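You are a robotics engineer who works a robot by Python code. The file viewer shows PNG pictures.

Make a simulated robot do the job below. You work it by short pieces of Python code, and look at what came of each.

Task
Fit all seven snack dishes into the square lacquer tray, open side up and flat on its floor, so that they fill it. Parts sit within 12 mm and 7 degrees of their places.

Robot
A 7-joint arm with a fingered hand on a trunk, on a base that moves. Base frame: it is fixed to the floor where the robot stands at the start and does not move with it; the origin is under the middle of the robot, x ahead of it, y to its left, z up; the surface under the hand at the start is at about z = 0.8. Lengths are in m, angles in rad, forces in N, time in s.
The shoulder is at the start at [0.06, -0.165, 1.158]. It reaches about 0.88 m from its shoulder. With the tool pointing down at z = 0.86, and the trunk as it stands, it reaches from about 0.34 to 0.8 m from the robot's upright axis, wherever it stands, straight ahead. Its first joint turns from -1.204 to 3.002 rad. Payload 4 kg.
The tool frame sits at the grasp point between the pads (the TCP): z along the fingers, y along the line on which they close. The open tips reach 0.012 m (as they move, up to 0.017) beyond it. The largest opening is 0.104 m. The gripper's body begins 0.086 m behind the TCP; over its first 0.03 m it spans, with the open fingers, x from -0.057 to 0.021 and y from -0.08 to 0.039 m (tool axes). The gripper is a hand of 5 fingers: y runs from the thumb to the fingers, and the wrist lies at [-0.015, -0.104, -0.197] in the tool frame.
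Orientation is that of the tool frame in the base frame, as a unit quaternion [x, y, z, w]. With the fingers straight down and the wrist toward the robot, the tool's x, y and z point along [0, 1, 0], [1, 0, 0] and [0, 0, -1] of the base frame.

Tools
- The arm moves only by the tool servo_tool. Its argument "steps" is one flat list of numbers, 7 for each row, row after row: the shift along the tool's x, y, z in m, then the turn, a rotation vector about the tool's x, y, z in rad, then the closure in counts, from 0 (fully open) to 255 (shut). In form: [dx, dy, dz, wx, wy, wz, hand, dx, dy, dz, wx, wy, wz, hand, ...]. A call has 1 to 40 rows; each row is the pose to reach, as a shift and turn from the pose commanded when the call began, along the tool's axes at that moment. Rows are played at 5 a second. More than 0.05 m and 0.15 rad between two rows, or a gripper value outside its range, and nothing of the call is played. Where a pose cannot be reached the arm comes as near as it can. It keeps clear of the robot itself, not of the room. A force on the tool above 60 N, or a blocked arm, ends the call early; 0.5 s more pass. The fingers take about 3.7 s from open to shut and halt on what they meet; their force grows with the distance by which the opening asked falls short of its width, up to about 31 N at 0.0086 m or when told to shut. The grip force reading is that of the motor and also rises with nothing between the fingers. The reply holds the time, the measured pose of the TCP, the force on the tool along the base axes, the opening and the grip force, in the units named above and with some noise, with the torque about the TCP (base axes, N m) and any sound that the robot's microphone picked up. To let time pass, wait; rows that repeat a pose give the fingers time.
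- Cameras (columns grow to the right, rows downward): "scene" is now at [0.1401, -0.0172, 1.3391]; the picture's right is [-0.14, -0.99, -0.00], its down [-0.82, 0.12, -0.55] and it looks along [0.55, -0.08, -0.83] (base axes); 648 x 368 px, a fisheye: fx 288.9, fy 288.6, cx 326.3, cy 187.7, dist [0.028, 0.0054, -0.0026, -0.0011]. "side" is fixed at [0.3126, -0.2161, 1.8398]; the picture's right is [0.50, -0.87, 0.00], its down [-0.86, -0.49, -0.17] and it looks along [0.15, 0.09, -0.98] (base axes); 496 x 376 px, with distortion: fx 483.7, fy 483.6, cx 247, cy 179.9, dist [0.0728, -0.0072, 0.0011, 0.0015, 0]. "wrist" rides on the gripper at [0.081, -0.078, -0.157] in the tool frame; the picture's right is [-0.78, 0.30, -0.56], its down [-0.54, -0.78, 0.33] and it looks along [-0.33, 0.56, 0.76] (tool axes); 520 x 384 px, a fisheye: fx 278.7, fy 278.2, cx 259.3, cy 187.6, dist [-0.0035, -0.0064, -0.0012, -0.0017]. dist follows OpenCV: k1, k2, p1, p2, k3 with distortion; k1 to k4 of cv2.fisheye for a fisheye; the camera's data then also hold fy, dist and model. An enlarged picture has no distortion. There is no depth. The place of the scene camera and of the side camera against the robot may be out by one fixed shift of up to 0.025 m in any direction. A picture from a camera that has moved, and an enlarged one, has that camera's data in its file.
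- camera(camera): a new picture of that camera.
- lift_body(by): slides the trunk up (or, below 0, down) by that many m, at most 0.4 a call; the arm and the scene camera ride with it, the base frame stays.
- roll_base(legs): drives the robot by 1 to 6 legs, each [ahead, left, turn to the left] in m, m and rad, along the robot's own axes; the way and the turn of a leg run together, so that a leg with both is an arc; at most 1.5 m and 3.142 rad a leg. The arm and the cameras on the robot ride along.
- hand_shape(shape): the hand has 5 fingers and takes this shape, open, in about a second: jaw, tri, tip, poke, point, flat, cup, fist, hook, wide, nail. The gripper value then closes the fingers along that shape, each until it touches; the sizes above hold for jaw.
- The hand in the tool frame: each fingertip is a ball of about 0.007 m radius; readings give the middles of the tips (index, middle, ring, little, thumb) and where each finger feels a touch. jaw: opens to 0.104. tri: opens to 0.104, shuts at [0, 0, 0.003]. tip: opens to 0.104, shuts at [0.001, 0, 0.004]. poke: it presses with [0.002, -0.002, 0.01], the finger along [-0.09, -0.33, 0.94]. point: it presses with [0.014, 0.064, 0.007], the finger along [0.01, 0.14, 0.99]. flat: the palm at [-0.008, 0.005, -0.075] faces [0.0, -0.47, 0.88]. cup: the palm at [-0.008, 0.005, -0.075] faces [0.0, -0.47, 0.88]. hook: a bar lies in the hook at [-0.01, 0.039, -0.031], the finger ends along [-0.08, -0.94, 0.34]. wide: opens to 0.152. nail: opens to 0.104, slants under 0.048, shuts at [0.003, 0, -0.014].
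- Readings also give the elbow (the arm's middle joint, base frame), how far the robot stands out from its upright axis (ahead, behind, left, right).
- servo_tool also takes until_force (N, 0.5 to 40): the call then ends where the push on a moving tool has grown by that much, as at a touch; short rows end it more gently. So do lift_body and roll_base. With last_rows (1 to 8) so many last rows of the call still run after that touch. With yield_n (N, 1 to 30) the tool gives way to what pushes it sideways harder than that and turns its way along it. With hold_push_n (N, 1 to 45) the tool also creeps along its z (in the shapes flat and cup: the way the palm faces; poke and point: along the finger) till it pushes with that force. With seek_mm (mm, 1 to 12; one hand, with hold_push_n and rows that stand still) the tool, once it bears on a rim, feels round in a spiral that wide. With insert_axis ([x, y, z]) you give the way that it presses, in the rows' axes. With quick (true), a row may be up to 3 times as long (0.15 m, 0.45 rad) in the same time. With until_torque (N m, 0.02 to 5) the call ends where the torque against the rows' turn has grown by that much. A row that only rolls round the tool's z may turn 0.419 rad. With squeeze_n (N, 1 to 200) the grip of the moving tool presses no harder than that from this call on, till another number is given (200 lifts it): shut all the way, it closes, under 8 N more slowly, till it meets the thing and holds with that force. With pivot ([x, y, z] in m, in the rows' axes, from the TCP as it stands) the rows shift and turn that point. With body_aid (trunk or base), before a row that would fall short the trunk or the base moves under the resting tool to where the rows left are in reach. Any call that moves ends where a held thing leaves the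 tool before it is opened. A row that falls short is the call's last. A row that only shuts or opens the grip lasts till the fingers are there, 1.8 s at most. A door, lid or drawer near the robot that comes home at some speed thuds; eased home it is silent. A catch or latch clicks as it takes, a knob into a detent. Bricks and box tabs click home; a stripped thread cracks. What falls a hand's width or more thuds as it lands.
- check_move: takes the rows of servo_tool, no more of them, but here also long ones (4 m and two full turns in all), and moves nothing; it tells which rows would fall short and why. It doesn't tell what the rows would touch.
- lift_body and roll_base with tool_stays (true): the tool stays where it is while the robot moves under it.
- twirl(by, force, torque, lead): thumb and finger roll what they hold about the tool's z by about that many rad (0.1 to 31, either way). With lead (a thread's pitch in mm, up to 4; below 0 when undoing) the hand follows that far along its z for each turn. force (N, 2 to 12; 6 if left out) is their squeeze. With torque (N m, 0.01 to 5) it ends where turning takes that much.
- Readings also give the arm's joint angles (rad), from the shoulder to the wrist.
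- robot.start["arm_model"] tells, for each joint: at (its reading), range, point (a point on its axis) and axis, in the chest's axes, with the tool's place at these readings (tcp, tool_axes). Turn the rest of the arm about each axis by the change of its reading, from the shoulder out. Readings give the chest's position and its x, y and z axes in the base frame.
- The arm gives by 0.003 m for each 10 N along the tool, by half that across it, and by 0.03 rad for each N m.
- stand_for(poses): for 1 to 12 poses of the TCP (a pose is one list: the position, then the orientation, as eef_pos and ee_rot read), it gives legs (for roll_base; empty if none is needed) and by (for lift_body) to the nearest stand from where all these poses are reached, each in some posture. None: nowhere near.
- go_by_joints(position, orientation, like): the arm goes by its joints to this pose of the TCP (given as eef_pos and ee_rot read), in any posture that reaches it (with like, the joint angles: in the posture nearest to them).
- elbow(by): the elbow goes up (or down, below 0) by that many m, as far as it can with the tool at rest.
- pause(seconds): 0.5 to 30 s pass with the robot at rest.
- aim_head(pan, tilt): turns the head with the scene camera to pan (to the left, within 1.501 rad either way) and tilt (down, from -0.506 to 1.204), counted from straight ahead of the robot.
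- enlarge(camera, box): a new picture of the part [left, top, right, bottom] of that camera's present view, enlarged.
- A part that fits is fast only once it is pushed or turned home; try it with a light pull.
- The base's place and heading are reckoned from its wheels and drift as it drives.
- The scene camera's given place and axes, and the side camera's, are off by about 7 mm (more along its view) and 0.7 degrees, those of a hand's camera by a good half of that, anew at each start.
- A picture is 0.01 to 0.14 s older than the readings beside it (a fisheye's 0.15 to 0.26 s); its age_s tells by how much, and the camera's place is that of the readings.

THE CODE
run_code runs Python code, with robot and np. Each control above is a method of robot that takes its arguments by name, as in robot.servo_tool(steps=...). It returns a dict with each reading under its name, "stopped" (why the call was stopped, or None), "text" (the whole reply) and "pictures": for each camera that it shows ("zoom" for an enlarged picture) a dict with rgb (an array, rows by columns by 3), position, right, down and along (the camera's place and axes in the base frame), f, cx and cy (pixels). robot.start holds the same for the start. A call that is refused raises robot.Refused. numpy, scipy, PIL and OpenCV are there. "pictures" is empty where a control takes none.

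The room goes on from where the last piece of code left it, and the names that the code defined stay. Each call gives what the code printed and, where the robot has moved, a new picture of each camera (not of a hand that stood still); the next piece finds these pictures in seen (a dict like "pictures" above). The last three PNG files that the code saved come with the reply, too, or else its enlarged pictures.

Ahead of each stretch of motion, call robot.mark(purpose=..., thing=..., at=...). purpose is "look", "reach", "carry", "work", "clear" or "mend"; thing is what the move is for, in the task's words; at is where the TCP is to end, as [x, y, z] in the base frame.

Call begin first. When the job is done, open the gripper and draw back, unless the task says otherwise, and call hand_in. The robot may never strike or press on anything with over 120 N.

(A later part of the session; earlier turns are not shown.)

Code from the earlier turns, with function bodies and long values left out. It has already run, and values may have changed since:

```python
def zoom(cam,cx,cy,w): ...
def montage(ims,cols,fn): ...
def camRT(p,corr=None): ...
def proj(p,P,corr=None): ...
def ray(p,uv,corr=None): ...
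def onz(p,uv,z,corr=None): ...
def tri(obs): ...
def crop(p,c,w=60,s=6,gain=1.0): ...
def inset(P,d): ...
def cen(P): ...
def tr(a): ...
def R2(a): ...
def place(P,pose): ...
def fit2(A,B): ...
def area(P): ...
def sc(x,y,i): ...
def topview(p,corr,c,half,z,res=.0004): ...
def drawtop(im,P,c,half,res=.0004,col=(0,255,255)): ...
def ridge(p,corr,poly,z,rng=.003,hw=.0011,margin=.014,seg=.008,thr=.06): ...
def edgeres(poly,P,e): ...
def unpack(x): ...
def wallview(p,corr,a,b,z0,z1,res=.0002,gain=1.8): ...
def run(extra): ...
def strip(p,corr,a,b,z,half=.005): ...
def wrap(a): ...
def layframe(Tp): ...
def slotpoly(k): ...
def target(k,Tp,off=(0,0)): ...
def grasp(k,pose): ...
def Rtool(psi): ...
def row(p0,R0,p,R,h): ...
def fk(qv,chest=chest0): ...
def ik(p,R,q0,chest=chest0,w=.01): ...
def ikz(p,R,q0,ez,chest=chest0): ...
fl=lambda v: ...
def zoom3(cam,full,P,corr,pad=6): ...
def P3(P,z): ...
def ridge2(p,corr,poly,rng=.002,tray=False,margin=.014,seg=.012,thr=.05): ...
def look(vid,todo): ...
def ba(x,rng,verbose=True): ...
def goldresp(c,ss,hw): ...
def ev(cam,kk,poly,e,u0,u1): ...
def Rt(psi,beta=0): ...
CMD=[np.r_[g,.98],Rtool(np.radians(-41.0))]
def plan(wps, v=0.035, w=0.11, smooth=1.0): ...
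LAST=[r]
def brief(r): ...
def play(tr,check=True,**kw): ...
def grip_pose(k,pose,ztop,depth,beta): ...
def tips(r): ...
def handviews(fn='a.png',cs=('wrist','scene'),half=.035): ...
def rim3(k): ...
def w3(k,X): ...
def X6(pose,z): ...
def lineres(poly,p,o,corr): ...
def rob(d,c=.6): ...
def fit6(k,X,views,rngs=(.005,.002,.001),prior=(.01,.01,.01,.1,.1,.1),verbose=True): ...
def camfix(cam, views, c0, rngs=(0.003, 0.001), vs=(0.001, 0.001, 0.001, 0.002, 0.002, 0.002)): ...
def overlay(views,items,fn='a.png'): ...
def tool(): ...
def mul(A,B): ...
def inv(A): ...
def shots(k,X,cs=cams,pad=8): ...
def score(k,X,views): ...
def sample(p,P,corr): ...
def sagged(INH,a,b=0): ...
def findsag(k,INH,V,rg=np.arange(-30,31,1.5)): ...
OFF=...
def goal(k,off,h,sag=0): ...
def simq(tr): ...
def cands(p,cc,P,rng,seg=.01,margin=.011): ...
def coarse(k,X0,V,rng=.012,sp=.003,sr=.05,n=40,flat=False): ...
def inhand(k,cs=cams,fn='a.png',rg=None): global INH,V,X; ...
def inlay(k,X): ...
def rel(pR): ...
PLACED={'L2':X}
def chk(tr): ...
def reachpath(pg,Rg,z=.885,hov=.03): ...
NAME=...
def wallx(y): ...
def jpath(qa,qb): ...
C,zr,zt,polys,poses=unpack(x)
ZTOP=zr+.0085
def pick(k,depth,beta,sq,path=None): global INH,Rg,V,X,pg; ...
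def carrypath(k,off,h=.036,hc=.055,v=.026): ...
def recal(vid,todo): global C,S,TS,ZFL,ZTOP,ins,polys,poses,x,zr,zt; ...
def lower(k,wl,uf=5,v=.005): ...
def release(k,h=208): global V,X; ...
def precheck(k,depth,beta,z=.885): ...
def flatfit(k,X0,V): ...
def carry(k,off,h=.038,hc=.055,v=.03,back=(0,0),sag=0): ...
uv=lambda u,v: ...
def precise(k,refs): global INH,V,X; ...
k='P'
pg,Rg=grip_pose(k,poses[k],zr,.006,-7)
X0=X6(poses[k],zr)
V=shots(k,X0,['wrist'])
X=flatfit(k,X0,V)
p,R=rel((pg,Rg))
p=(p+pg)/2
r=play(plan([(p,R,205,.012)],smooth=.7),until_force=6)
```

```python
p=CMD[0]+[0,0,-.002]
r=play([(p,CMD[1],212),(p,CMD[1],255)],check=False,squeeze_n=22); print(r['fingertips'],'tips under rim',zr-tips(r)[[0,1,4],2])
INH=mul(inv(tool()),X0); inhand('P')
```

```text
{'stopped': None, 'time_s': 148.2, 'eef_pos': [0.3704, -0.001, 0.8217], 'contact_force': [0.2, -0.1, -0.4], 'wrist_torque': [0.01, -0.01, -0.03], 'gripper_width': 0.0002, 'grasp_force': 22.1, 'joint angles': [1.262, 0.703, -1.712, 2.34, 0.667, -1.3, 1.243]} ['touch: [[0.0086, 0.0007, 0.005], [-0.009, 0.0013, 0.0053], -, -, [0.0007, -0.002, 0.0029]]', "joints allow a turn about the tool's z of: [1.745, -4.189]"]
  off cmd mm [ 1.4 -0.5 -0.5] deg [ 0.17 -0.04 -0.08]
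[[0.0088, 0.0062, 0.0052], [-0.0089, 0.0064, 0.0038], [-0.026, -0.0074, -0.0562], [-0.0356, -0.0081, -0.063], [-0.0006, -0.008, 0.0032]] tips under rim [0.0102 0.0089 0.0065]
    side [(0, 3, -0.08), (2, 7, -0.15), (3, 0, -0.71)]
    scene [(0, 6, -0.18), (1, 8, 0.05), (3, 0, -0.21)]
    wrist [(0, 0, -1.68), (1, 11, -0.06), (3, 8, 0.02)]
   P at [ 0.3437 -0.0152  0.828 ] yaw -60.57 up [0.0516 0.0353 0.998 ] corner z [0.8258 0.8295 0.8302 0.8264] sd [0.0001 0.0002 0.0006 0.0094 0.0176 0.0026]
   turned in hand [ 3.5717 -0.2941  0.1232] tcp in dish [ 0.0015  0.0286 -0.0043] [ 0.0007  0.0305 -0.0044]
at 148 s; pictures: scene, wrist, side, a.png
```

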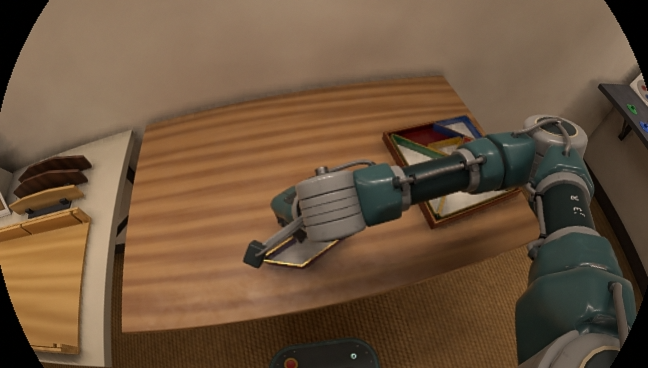

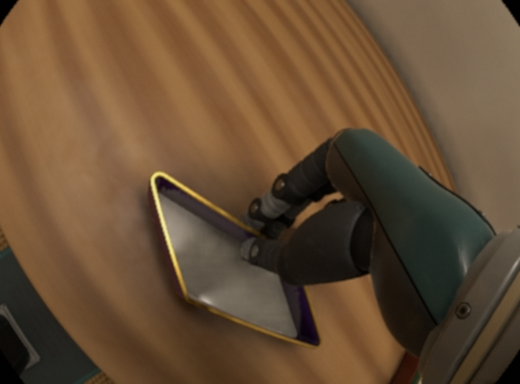

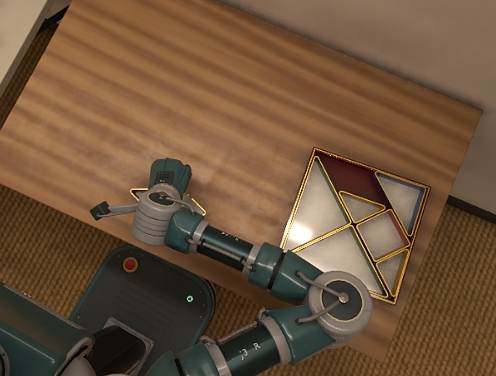

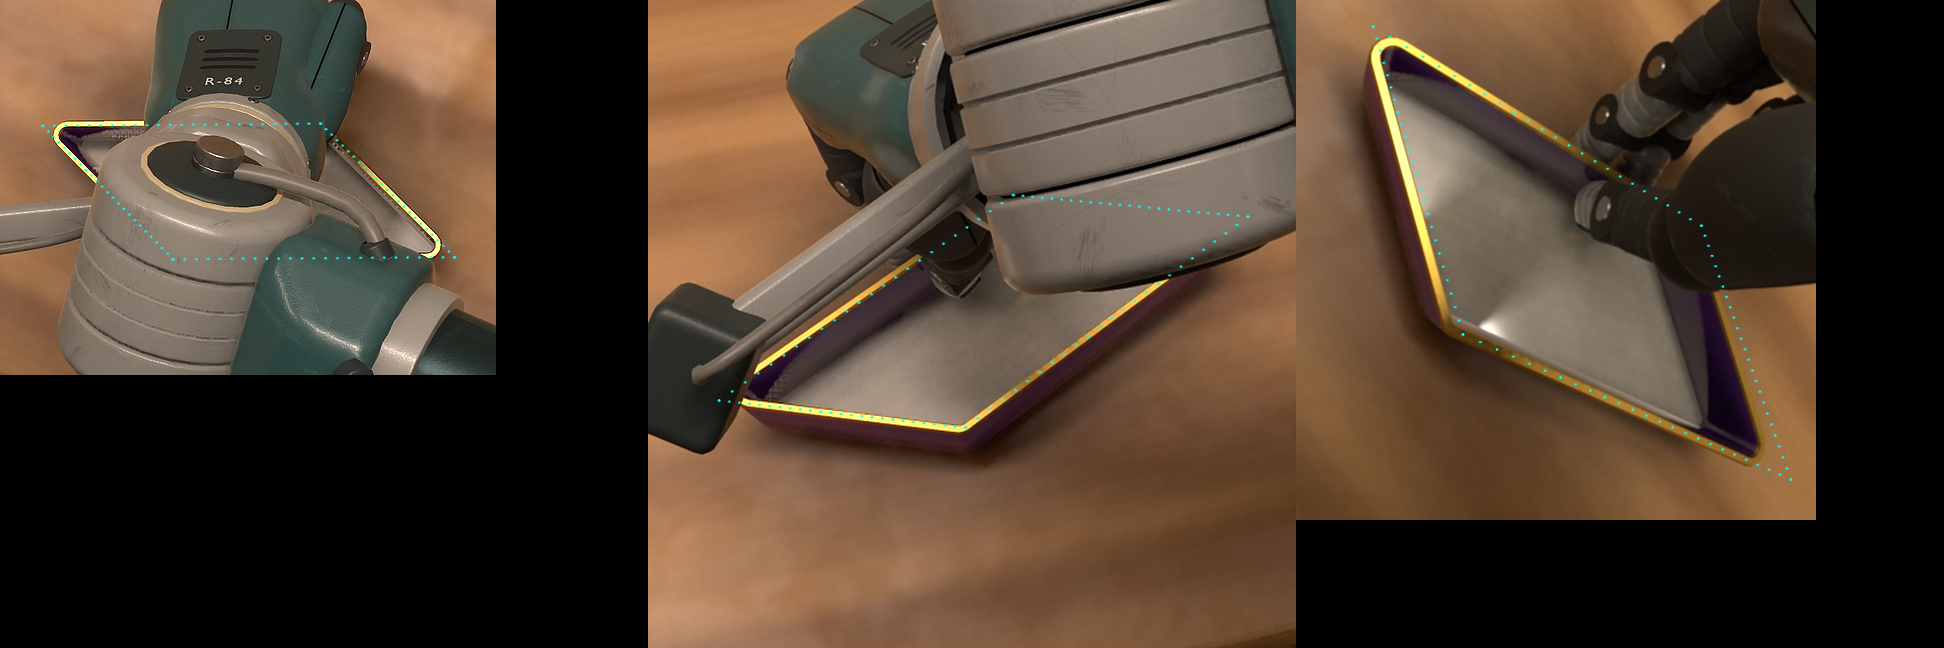

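```python
for kk in ['SQ','S1']:
    Vk=shots(kk,PLACED[kk],['side']); X0k=X6(np.r_[PLACED[kk][0][:2],np.arctan2(PLACED[kk][1][1,0],PLACED[kk][1][0,0])],ZTOP)
    PLACED[kk]=fit6(kk,X0k,Vk,rngs=(.0012,.0008),prior=(.003,.003,.0001,.001,.001,.03),verbose=False)
OFF['P']=(.0001,.0019)
carry('P',OFF['P'],sag=2,h=.04,hc=.057)
inhand('P',rg=np.arange(-9,4,1.5)); inlay('P',X)
precise('P',['L1','L2'])
```

```text
{'stopped': None, 'time_s': 153.7, 'eef_pos': [0.6032, -0.3239, 0.8705], 'contact_force': [0.1, 0.0, -1.6], 'wrist_torque': [0.03, -0.02, -0.01], 'gripper_width': 0.0002, 'grasp_force': 21.7, 'joint angles': [1.393, 1.127, -1.536, 1.55, 1.326, -0.909, 0.33]} ['touch: [[0.0088, -0.0009, 0.0046], [-0.0079, 0.002, 0.004], -, -, [-0.0009, -0.0019, 0.0029]]', "joints allow a turn about the tool's z of: [2.793, -1.571]"]
  off cmd mm [-1.2 -0.1  0.4] deg [ 0.16 -0.1   0.11]
[[0.0097, 0.0047, 0.0038], [-0.0085, 0.0059, 0.0038], [-0.0253, -0.0033, -0.0652], [-0.0374, -0.0049, -0.0705], [-0.0012, -0.0076, 0.0014]]
[0.6034, -0.324, 0.8706] [0.0, 0.52, -1.08]
   sag 1.5 8.48
    side [(0, 0, 0.7), (1, 1, 0.4), (3, 1, -1.18)]
    scene [(0, 7, 0.1), (1, 11, -0.09), (2, 6, -0.1), (3, 8, 0.01)]
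    wrist [(0, 7, -0.04), (1, 11, 0.05), (2, 1, 0.51), (3, 6, 0.03)]
   P at [ 0.5754 -0.332   0.8752] yaw -75.83 up [0.0312 0.0001 0.9995] corner z [0.875  0.8763 0.8754 0.8742] sd [0.0001 0.0002 0.0002 0.0035 0.0069 0.0026]
   turned in hand [-0.0869 -0.146  -4.823 ] tcp in dish [ 0.0007  0.0305 -0.0044] [-0.0009  0.0292 -0.0038]
   P offset mm [-4.1  1.2] yaw 4.95 corner heights mm [40.5 41.8 41.  39.7]
   fix scene [ 0.0002 -0.0001  0.0002 -0.0002  0.     -0.0006] 65 / 73
   fix wrist [ 0.0007  0.0001 -0.0003 -0.0003  0.0003 -0.0004] 22 / 31
    side [(0, 2, 0.3), (1, 2, 0.29), (3, 0, -1.22)]
    scene [(0, 7, 0.02), (1, 11, 0.01), (2, 6, 0.02), (3, 7, 0.02)]
    wrist [(0, 7, -0.01), (1, 11, -0.05), (2, 5, 0.04), (3, 8, 0.03)]
   P at [ 0.5756 -0.3324  0.8752] yaw -76.03 up [0.0358 0.0036 0.9994] corner z [0.8746 0.8763 0.8758 0.8741] sd [0.0001 0.0002 0.0002 0.0034 0.0067 0.0027]
   P offset mm [-4.5  1.1] yaw 4.75 corner heights mm [40.1 41.8 41.3 39.6]
at 154 s; pictures: scene, wrist, side, a.png
```

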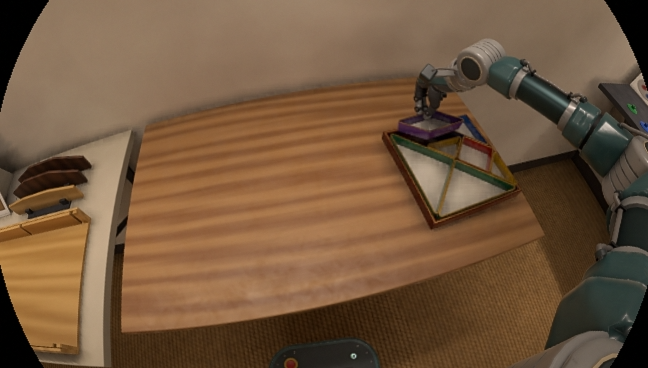

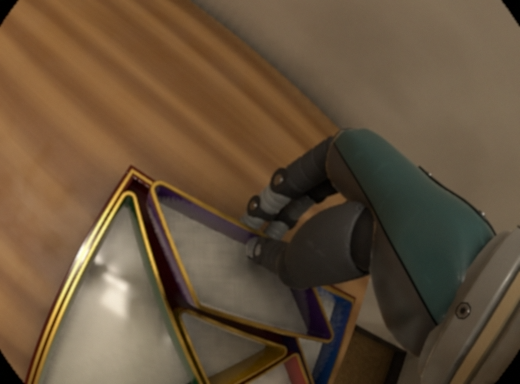

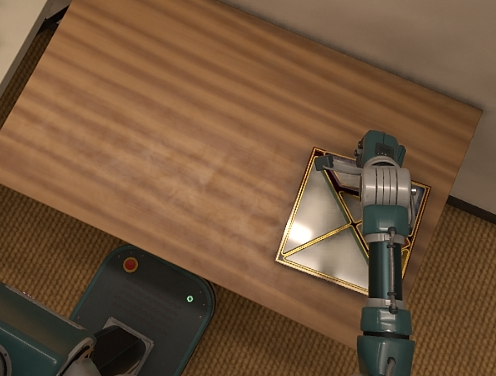

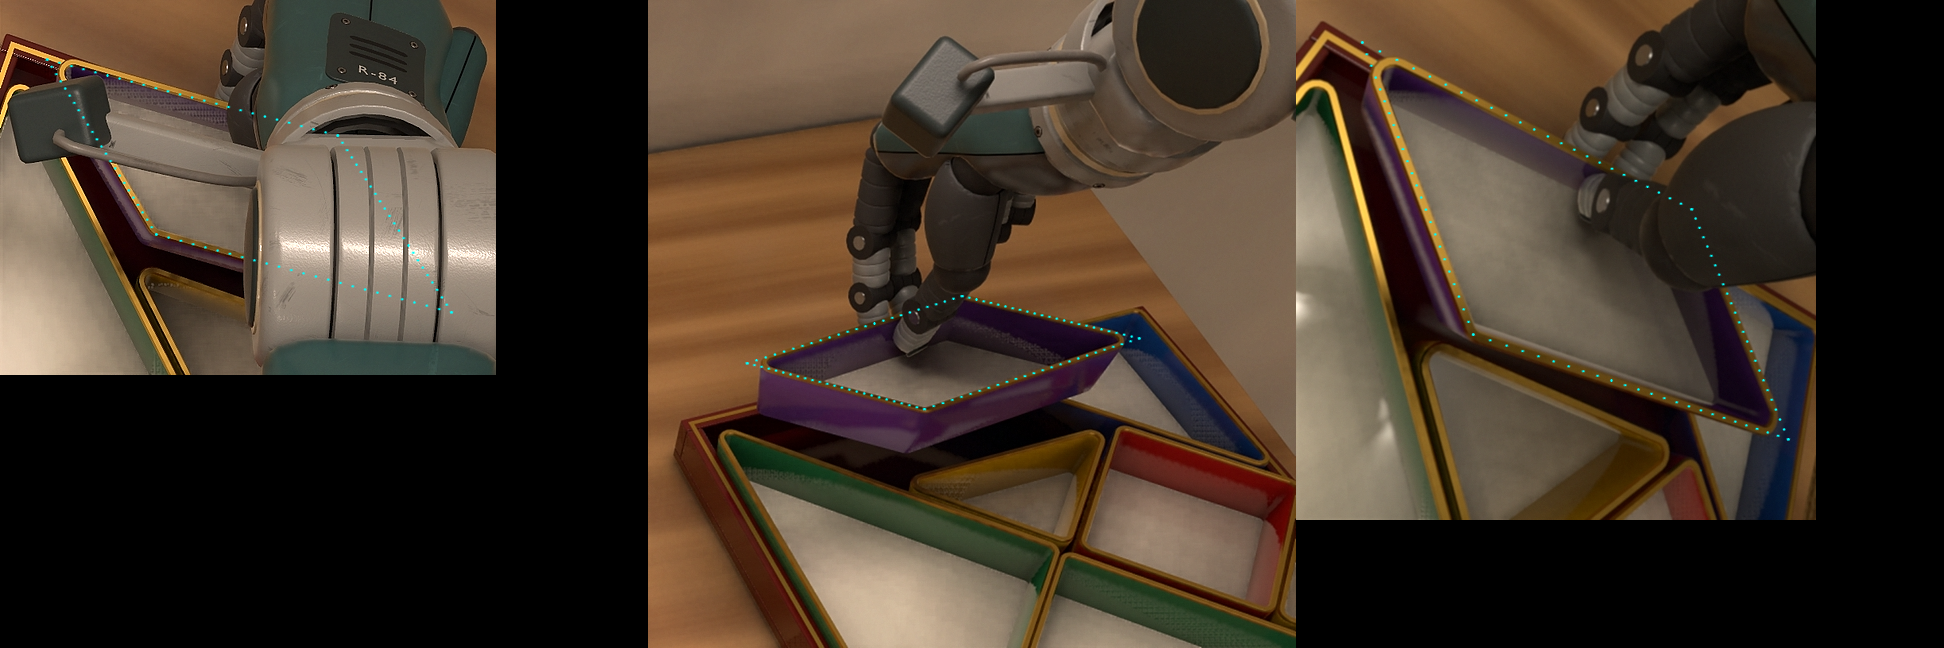

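```python
r=lower('P',[(OFF['P'],.032)],uf=4,v=.003)
LAST[0]=robot.pause(seconds=.5)
inhand('P'); precise('P',['L1','L2','SQ'])
```

```text
{'stopped': None, 'time_s': 155.9, 'eef_pos': [0.6026, -0.3216, 0.8625], 'contact_force': [0.8, 0.6, -0.4], 'wrist_torque': [-0.03, -0.02, 0.01], 'gripper_width': 0.0002, 'grasp_force': 22.0, 'joint angles': [1.41, 1.138, -1.59, 1.6, 1.22, -0.874, 0.513]} ['touch: [[0.0073, 0.0001, 0.003], [-0.0088, 0.0006, 0.0029], -, -, [-0.001, -0.002, 0.0024]]', "joints allow a turn about the tool's z of: [2.793, -1.745]"]
  off cmd mm [-1.   0.1  0.1] deg [ 0.04  0.25 -0.09]
    side [(0, 0, -0.17), (1, 3, 0.06), (3, 1, -0.62)]
    scene [(0, 0, 1.0), (1, 11, -0.04), (2, 7, -0.12), (3, 7, 0.04)]
    wrist [(0, 7, -0.04), (1, 11, -0.0), (2, 0, 0.66), (3, 9, 0.04)]
   P at [ 0.5742 -0.3209  0.8665] yaw -89.62 up [-0.0308  0.0573  0.9979] corner z [0.8625 0.864  0.8705 0.869 ] sd [0.0001 0.0003 0.0002 0.0058 0.0065 0.0036]
   turned in hand [-2.1792 -2.7027  8.7368] tcp in dish [-0.0014  0.0291 -0.0036] [ 0.0005  0.0284 -0.0046]
   fix scene [ 0.0002  0.      0.0001 -0.0002 -0.     -0.0003] 86 / 89
   fix wrist [ 0.0008  0.0003 -0.0001 -0.0003  0.0006 -0.0005] 25 / 27
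    side [(0, 1, 0.16), (1, 3, 0.01), (3, 1, -0.61)]
    scene [(0, 7, 0.24), (1, 11, -0.15), (2, 7, -0.07), (3, 6, 0.2)]
    wrist [(0, 7, -0.08), (1, 11, -0.02), (2, 6, 0.04), (3, 9, -0.05)]
   P at [ 0.5743 -0.3219  0.8663] yaw -89.53 up [-0.0271  0.0478  0.9985] corner z [0.863  0.8642 0.8697 0.8685] sd [0.0001 0.0002 0.0002 0.0043 0.0067 0.0033]
   P offset mm [6.1 0.8] yaw -8.71 corner heights mm [28.5 29.7 35.2 34. ]
at 156 s; pictures: scene, wrist, side, a.png
```

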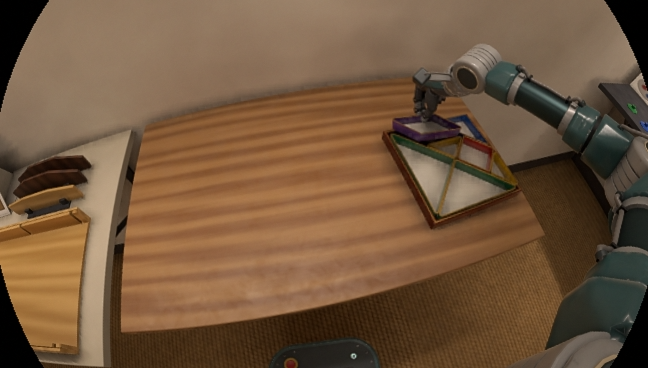

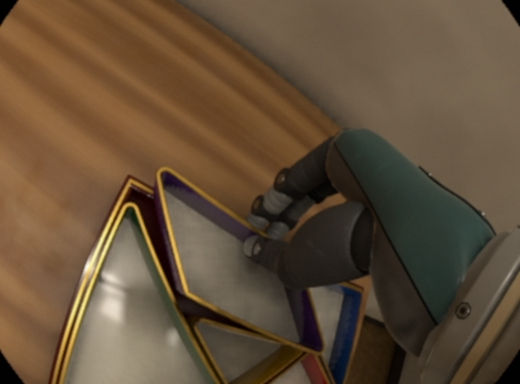

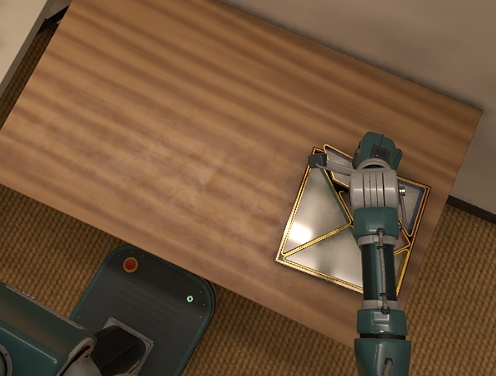

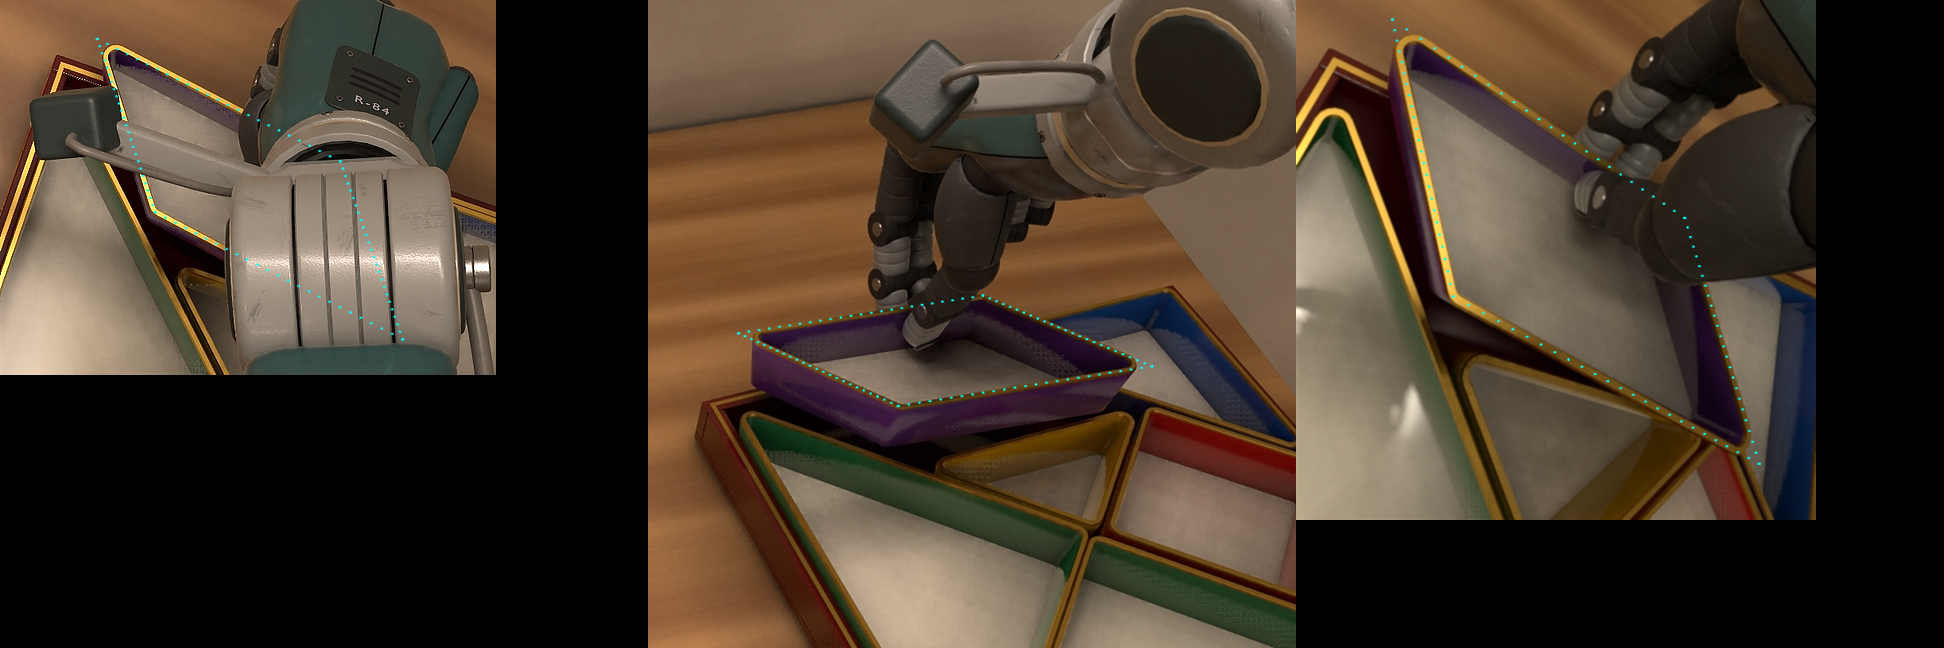

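```python
CW=C[2]+np.array([.0008,.0002,-.0002,-.0003,.0005,-.0005]); CS=C[1]+np.array([.0002,0,.0001,-.0002,0,-.0004])
def quick(k):
    global X,INH,V
    X0=mul(tool(),INH); V=[(p,{'side':C[0],'scene':CS,'wrist':CW}[p['cam']]) for p,_ in shots(k,X0)]
    X=fit6(k,coarse(k,X0,V),V,rngs=(.001,.0008),verbose=False); INH=mul(inv(tool()),X); overlay(V,[(w3(k,X),(0,255,255))]); return inlay(k,X)
for i in range(3):
    LAST[0]=r=robot.pause(seconds=.6); print(r['time_s'],r['grasp_force'],[r['fingertips'][j] for j in (0,1,4)],r.get('mean force')); quick('P')
```

```text
157.0 22.1 [[0.0094, 0.0053, 0.004], [-0.0087, 0.0048, 0.0046], [0.0016, -0.0074, 0.0031]] [-0.41, 0.16, -0.97]
   P offset mm [6.8 0.9] yaw -7.35 corner heights mm [33.  31.7 31.8 33.1]
157.6 22.1 [[0.0095, 0.0058, 0.004], [-0.0087, 0.0048, 0.0046], [0.0016, -0.0074, 0.0031]] [-0.38, -0.41, -1.17]
   P offset mm [7.2 0.7] yaw -7.63 corner heights mm [31.7 30.8 32.4 33.3]
158.2 21.4 [[0.0095, 0.0058, 0.004], [-0.0087, 0.0048, 0.0046], [0.0, -0.007, 0.0018]] [-0.15, 0.14, -1.49]
   P offset mm [7.2 0.7] yaw -7.69 corner heights mm [31.3 30.4 32.3 33.2]
at 158 s; pictures: scene, wrist, side, a.png
```

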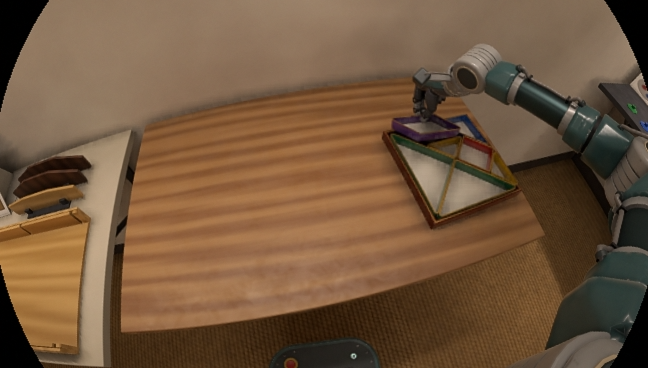

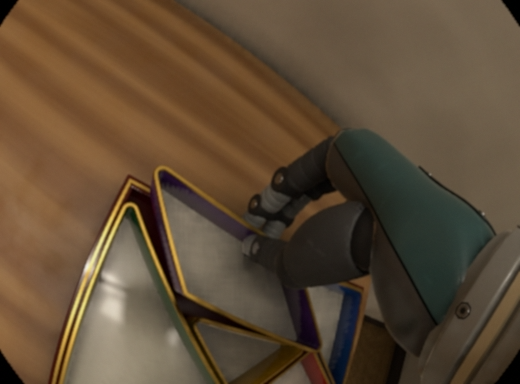

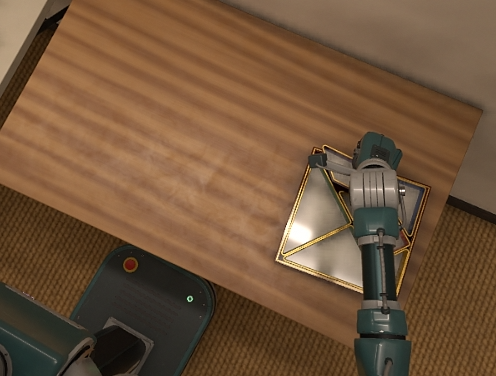

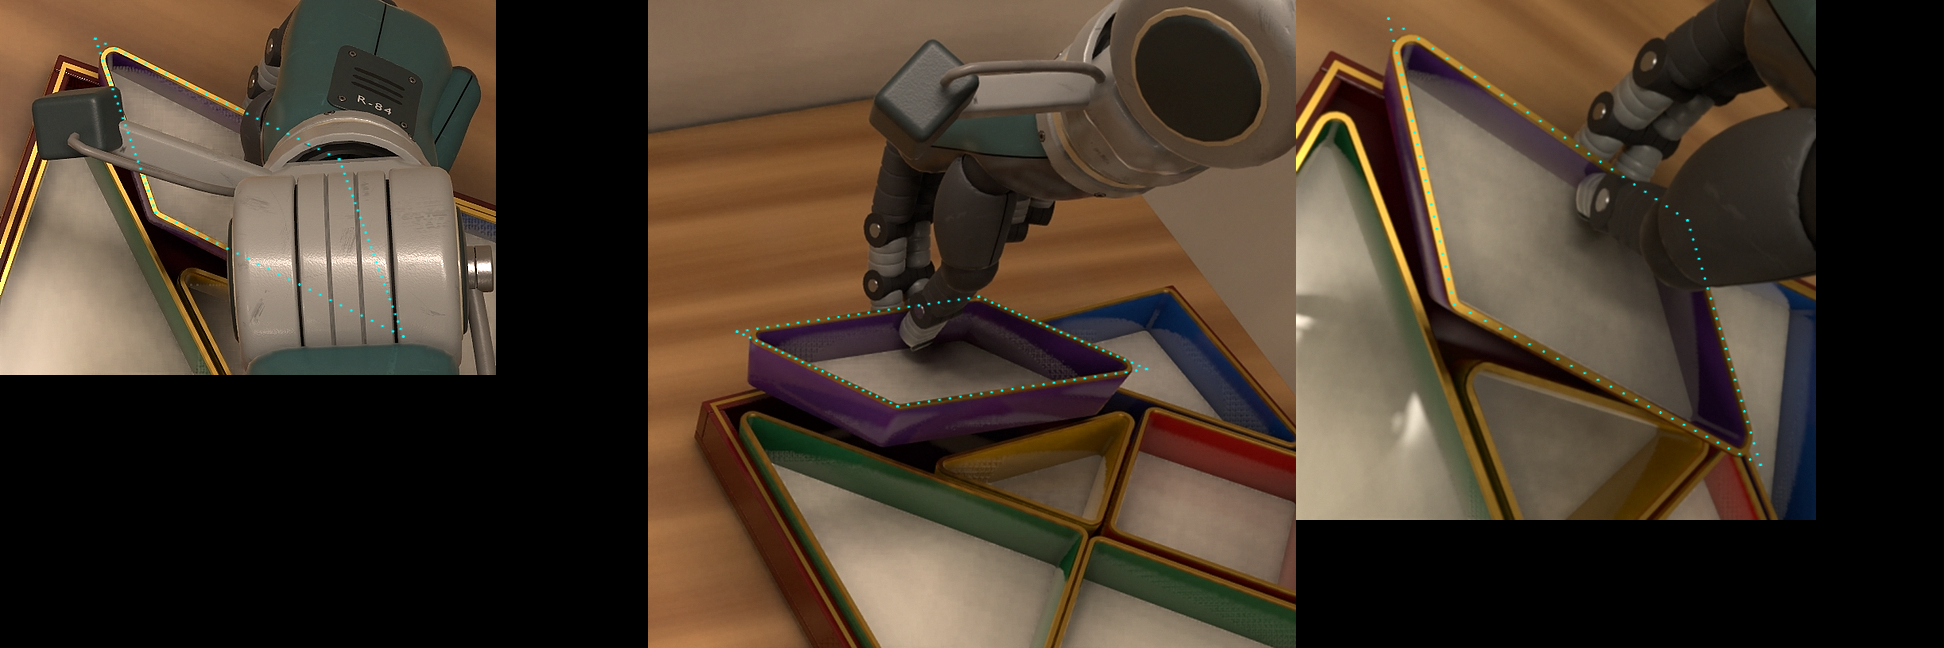

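```python
robot.mark(purpose='mend',thing=NAME['P'],at=fl(goal('P',OFF['P'],.032)[0]))
r=lower('P',[(OFF['P'],.032)],uf=4,v=.003)
o,ya=quick('P')
if np.linalg.norm(o-OFF['P'])<.002 and abs(np.degrees(ya))<1.5:
    robot.mark(purpose='carry',thing=NAME['P'],at=fl(goal('P',OFF['P'],.009)[0]))
    r=lower('P',[(OFF['P'],.028),(OFF['P'],.011)],uf=3,v=.004); quick('P'); print('tip bottoms over tray rim',tips(r)[[0,1],2]-.007-zt)
```

```text
{'stopped': None, 'time_s': 160.1, 'eef_pos': [0.6029, -0.3251, 0.8624], 'contact_force': [0.7, -0.5, -1.8], 'wrist_torque': [0.0, -0.05, -0.01], 'gripper_width': 0.0002, 'grasp_force': 21.6, 'joint angles': [1.401, 1.127, -1.569, 1.524, 1.395, -0.867, 0.239]} ['touch: [[0.0099, 0.0024, 0.0036], [-0.0066, 0.0013, 0.0041], -, -, [0.0007, -0.0022, 0.0018]]', "joints allow a turn about the tool's z of: [2.793, -1.571]"]
  off cmd mm [-0.4 -0.   0.7] deg [-0.14  0.02  0.1 ]
   P offset mm [-2.5  0.5] yaw 0.06 corner heights mm [30.9 30.  32.  32.9]
at 160 s; pictures: scene, wrist, side, a.png
```

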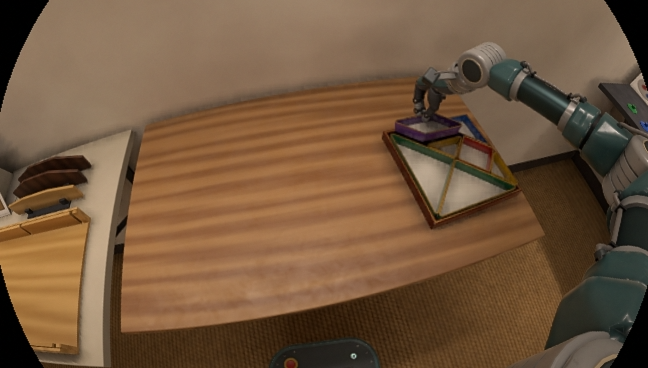

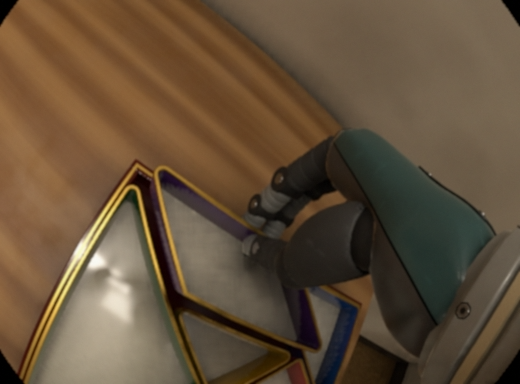

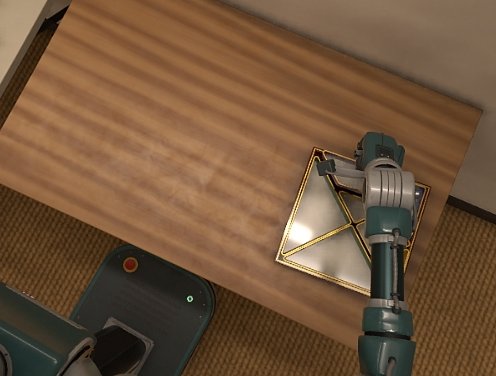

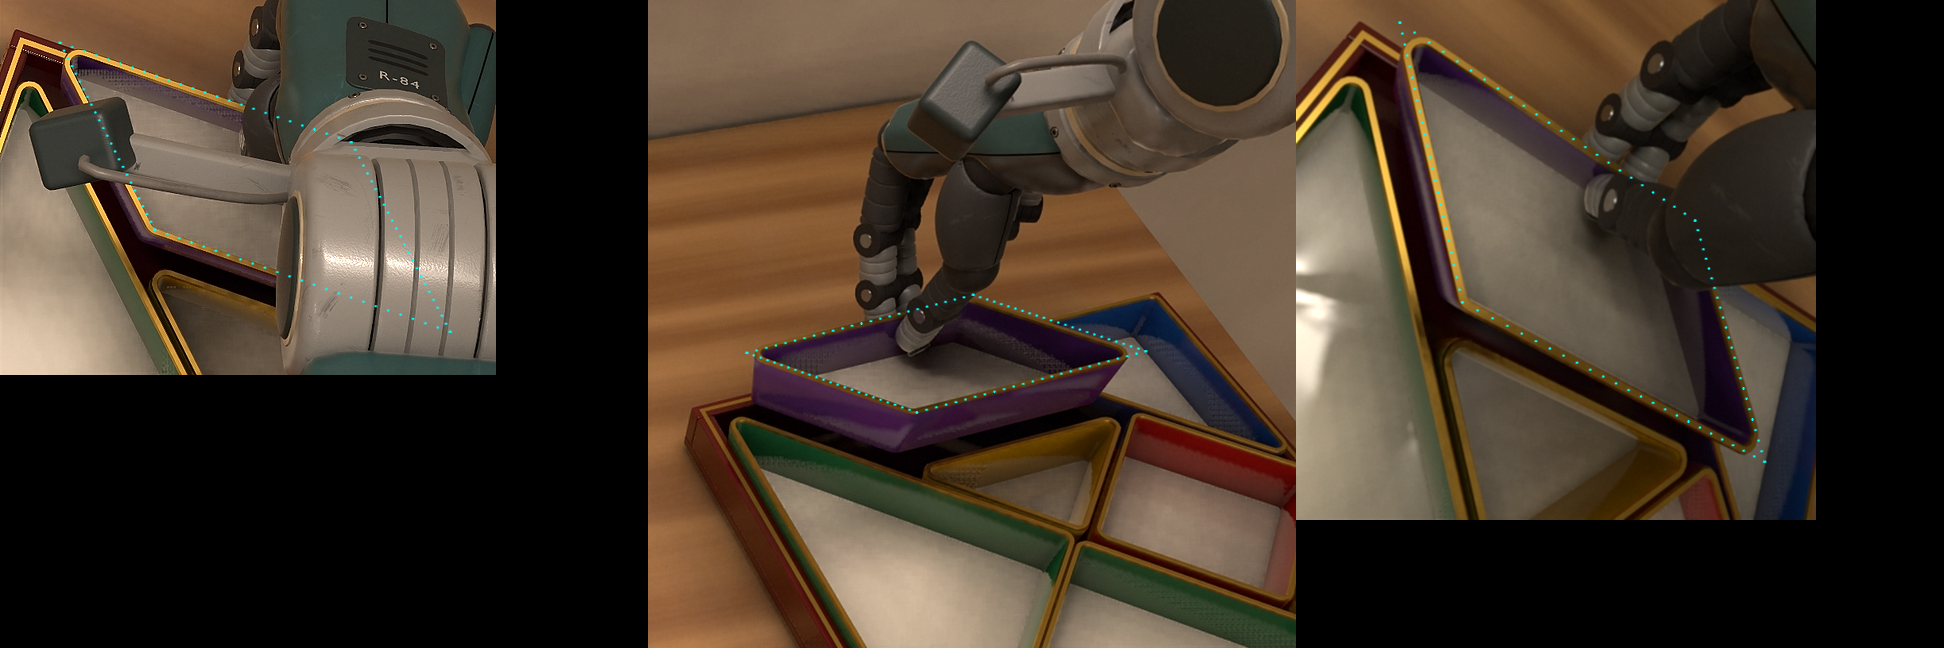

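```python
LAST[0]=r=robot.pause(seconds=.6); print(r['eef_pos']); quick('P'); precise('P',['L1','L2','SQ'])
```

```text
[0.603, -0.3249, 0.8624]
   P offset mm [-2.   0.2] yaw 0.0 corner heights mm [30.2 30.2 30.8 30.9]
   fix scene [ 0.0003 -0.      0.0002 -0.0002 -0.     -0.0004] 87 / 90
   fix wrist [-0.0004 -0.     -0.0006 -0.0003 -0.0006  0.0001] 29 / 34
    side [(0, 3, -0.14), (1, 4, -0.02), (3, 8, 0.05)]
    scene [(0, 7, 0.0), (1, 11, -0.03), (2, 7, 0.04), (3, 8, 0.06)]
    wrist [(0, 7, 0.0), (1, 11, -0.0), (2, 5, -0.15), (3, 8, -0.21)]
   P at [ 0.5751 -0.3288  0.8662] yaw -80.52 up [-0.0056  0.0009  1.    ] corner z [0.8662 0.866  0.8662 0.8664] sd [0.0001 0.0002 0.0002 0.0031 0.0058 0.0025]
   P offset mm [-0.9  1.1] yaw 0.26 corner heights mm [31.7 31.5 31.7 31.9]
at 161 s; pictures: scene, wrist, side, a.png
```

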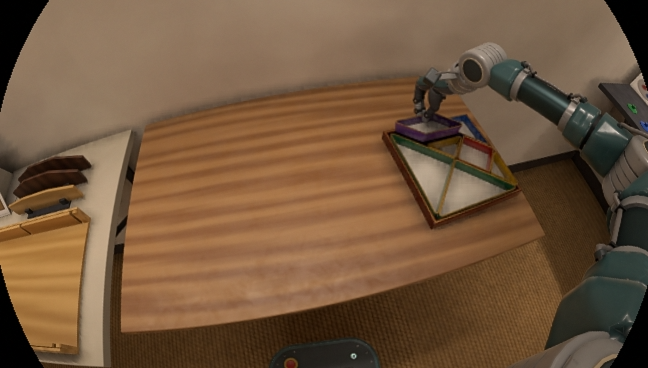

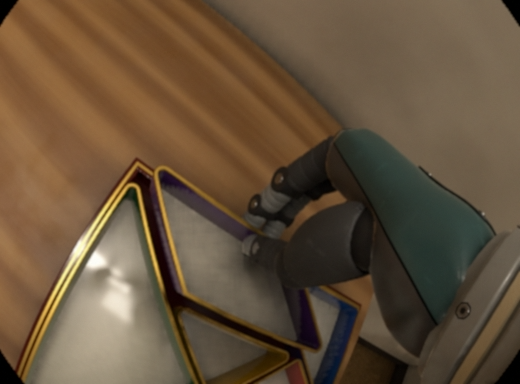

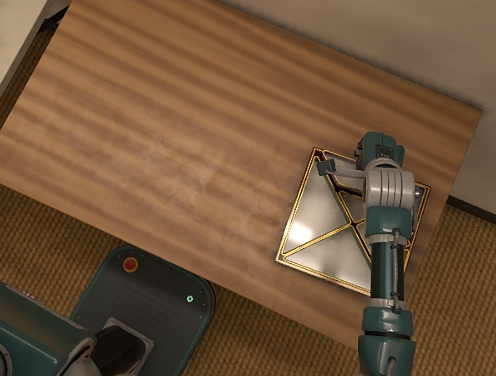

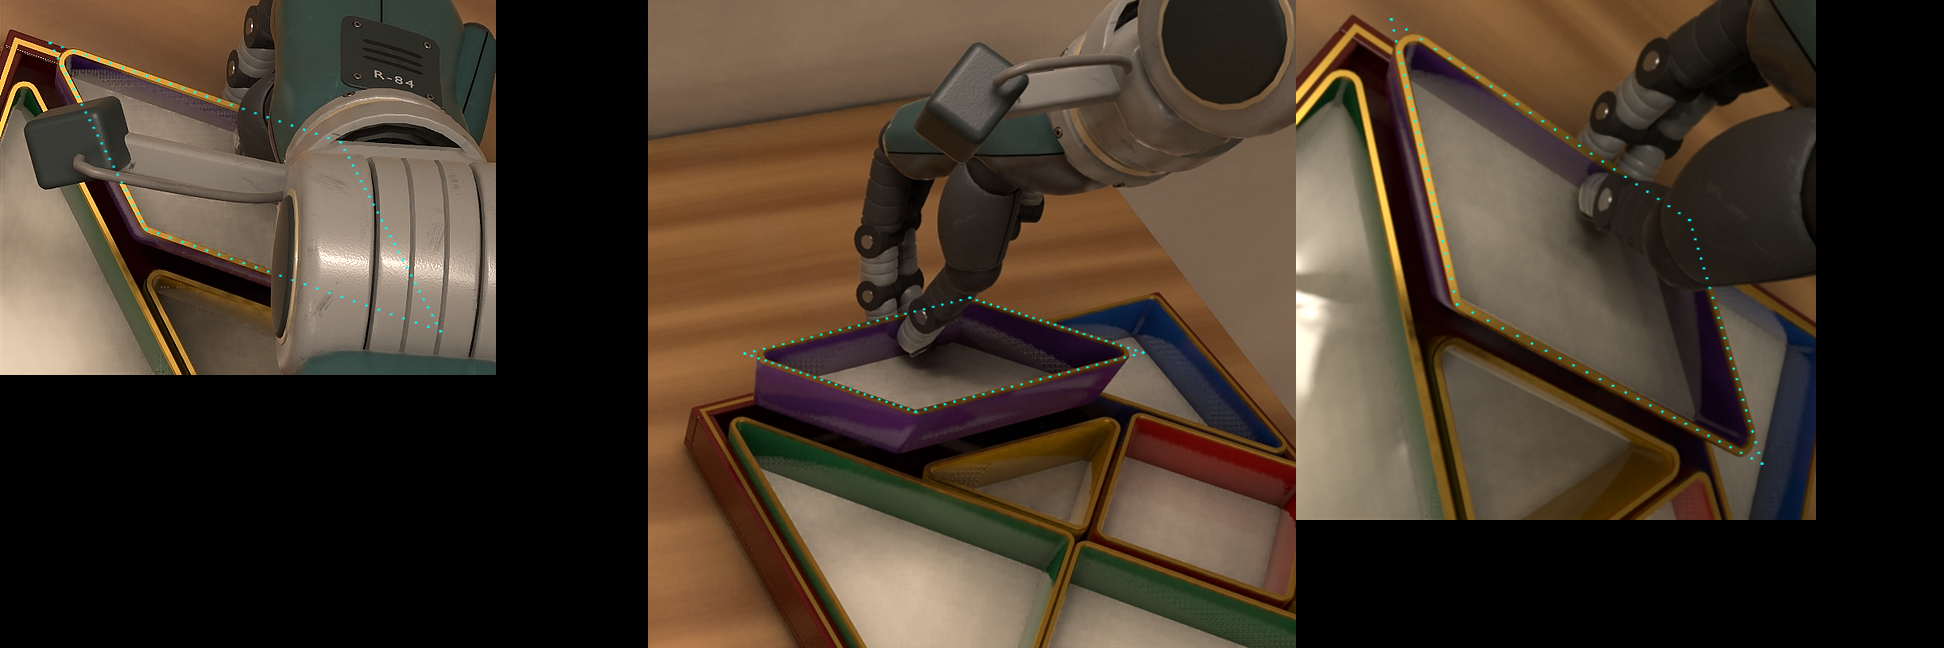

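```python
robot.mark(purpose='carry',thing=NAME['P'],at=fl(goal('P',OFF['P'],.007)[0]))
r=lower('P',[(OFF['P'],.028),(OFF['P'],.007)],uf=2.5,v=.0035)
LAST[0]=r=robot.pause(seconds=.5); print(r.get('mean force'),r.get('touch')); quick('P'); precise('P',['L1','L2','SQ']); print('tip bottoms over tray rim',tips(r)[[0,1],2]-.007-zt)
```

```text
{'stopped': "stopped in row 9: the force on the tool changed by as much as was asked; the commanded pose now lies on the row's line, as far along as the tool got", 'time_s': 163.2, 'eef_pos': [0.6017, -0.3233, 0.8392], 'contact_force': [-1.0, 0.5, 0.2], 'wrist_torque': [0.03, -0.04, -0.01], 'gripper_width': 0.0002, 'grasp_force': 21.9, 'joint angles': [1.361, 1.114, -1.576, 1.508, 1.375, -0.831, 0.258]} ['touch: [[0.0098, 0.0017, 0.005], [-0.0072, 0.0009, 0.0038], -, -, [0.0006, -0.0013, 0.0021]]', "joints allow a turn about the tool's z of: [2.793, -1.571]", "stopped in row 9: the force on the tool changed by as much as was asked; the commanded pose now lies on the row's line, as far along as the tool got"]
  off cmd mm [0. 0. 0.] deg [ 0.  0. -0.]
[-0.46, 0.36, 0.21] [[0.0086, 0.0012, 0.005], [-0.0072, 0.0012, 0.0037], None, None, [0.001, -0.0015, 0.0015]]
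   P offset mm [1.  2.2] yaw 0.12 corner heights mm [ 9.9 10.   9.4  9.3]
   fix scene [ 0.0002  0.      0.0001 -0.0002  0.     -0.0002] 82 / 91
   fix wrist [-0.001  -0.0005 -0.0005  0.0001 -0.0007  0.0004] 28 / 32
    side [(0, 3, -0.01), (1, 4, -0.01), (3, 8, 0.0)]
    scene [(0, 7, -0.06), (1, 11, 0.01), (2, 7, 0.15), (3, 8, 0.0)]
    wrist [(0, 7, 0.04), (1, 11, -0.11), (2, 3, -0.4), (3, 2, -0.81)]
   P at [ 0.5735 -0.3271  0.8443] yaw -80.85 up [ 0.0071 -0.0011  1.    ] corner z [0.8443 0.8445 0.8443 0.844 ] sd [0.0001 0.0002 0.0002 0.0034 0.0062 0.0026]
   P offset mm [1.  2.3] yaw -0.07 corner heights mm [ 9.8 10.   9.8  9.5]
tip bottoms over tray rim [0.0029 0.0019]
at 164 s; pictures: scene, wrist, side, a.png
```

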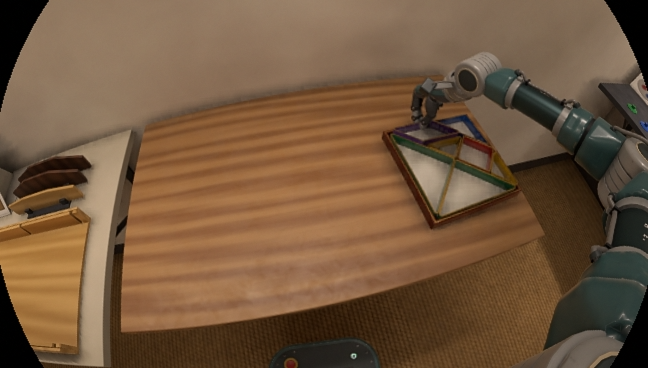

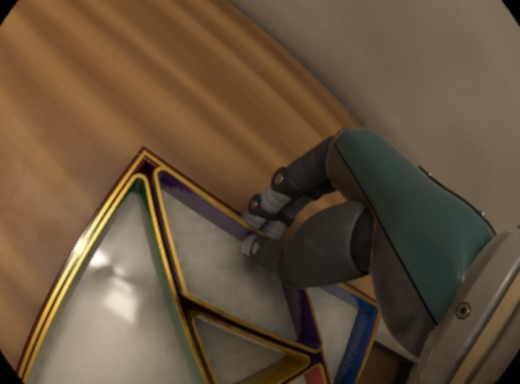

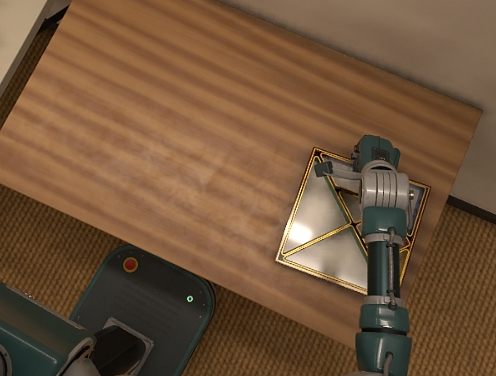

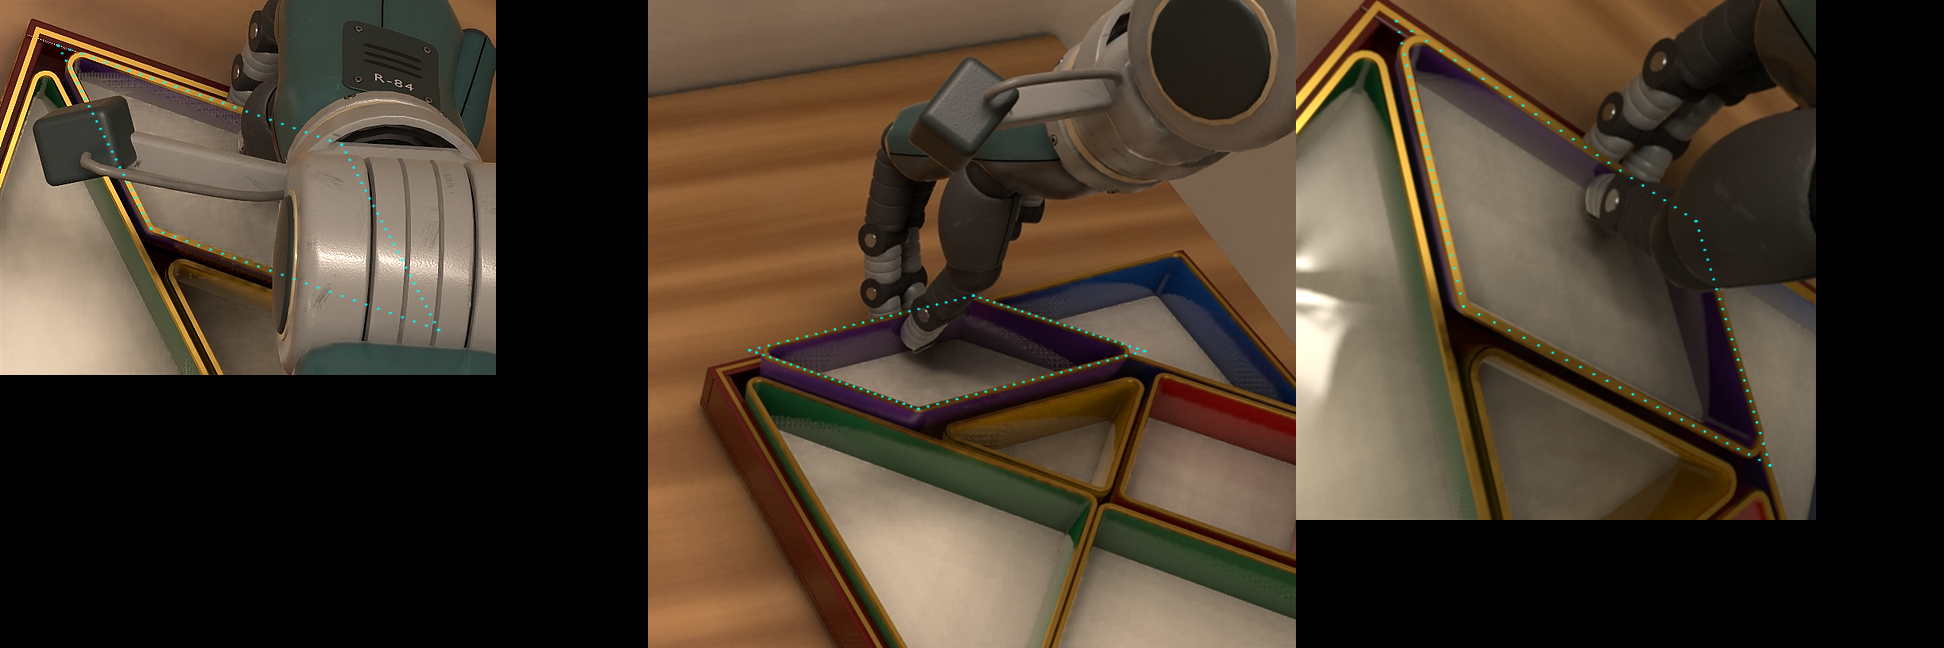

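```python
r=play([(CMD[0],CMD[1],255)]*2,check=False,squeeze_n=5); quick('P')
robot.mark(purpose='clear',thing=NAME['P'],at=fl(CMD[0]+[0,0,.04]))
p=CMD[0]+[0,0,.001]
r=play([(CMD[0],CMD[1],238),(p,CMD[1],225),(p,CMD[1],212)],check=False)
X0=X6(target('P',poses['T'],(.001,.002)),ZTOP); V=shots('P',X0); X=fit6('P',coarse('P',X0,V,rng=.004,sp=.001,sr=.02),V,rngs=(.001,.0008)); inlay('P',X); overlay(V,[(w3('P',X),(0,255,255))]); PLACED['P']=X
```

```text
{'stopped': None, 'time_s': 164.5, 'eef_pos': [0.6007, -0.3238, 0.8396], 'contact_force': [-0.5, 0.4, 1.1], 'wrist_torque': [0.04, -0.02, 0.0], 'gripper_width': 0.0002, 'grasp_force': 7.0, 'joint angles': [1.361, 1.117, -1.574, 1.511, 1.374, -0.833, 0.258]} ['mean force: [0.28, -0.18, -0.11]', 'touch: [[0.0086, 0.004, 0.0064], [-0.0091, -0.0006, 0.0043], -, -, [0.0021, -0.0017, 0.0019]]', "joints allow a turn about the tool's z of: [2.793, -1.571]"]
  off cmd mm [-1.  -0.5  0.4] deg [ 0.  0. -0.]
   P offset mm [2.5 4. ] yaw -1.31 corner heights mm [11.6  6.3  4.2  9.5]
{'stopped': None, 'time_s': 166.6, 'eef_pos': [0.6009, -0.3235, 0.8399], 'contact_force': [-0.4, 0.5, 0.1], 'wrist_torque': [-0.01, -0.02, 0.03], 'gripper_width': 0.0163, 'grasp_force': 0.1, 'joint angles': [1.361, 1.115, -1.574, 1.51, 1.375, -0.834, 0.257]} ["joints allow a turn about the tool's z of: [2.793, -1.571]"]
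  off cmd mm [-0.8 -0.2 -0.3] deg [ 0.  0. -0.]
    side [(0, 3, -0.21), (1, 5, -0.05), (3, 8, 0.09)]
    scene [(0, 7, -0.07), (1, 11, 0.04), (2, 7, 0.07), (3, 9, 0.07)]
    wrist [(0, 7, 0.04), (1, 11, -0.04), (2, 4, -0.22), (3, 11, -0.19)]
   P at [ 0.5721 -0.3276  0.8348] yaw -80.53 up [0.0011 0.004  1.    ] corner z [0.8345 0.8348 0.8352 0.8349] sd [0.0001 0.0002 0.0002 0.0035 0.0058 0.0024]
   P offset mm [0.8 3.8] yaw 0.25 corner heights mm [-0.   0.3  0.7  0.4]
at 167 s; pictures: scene, wrist, side, a.png
```

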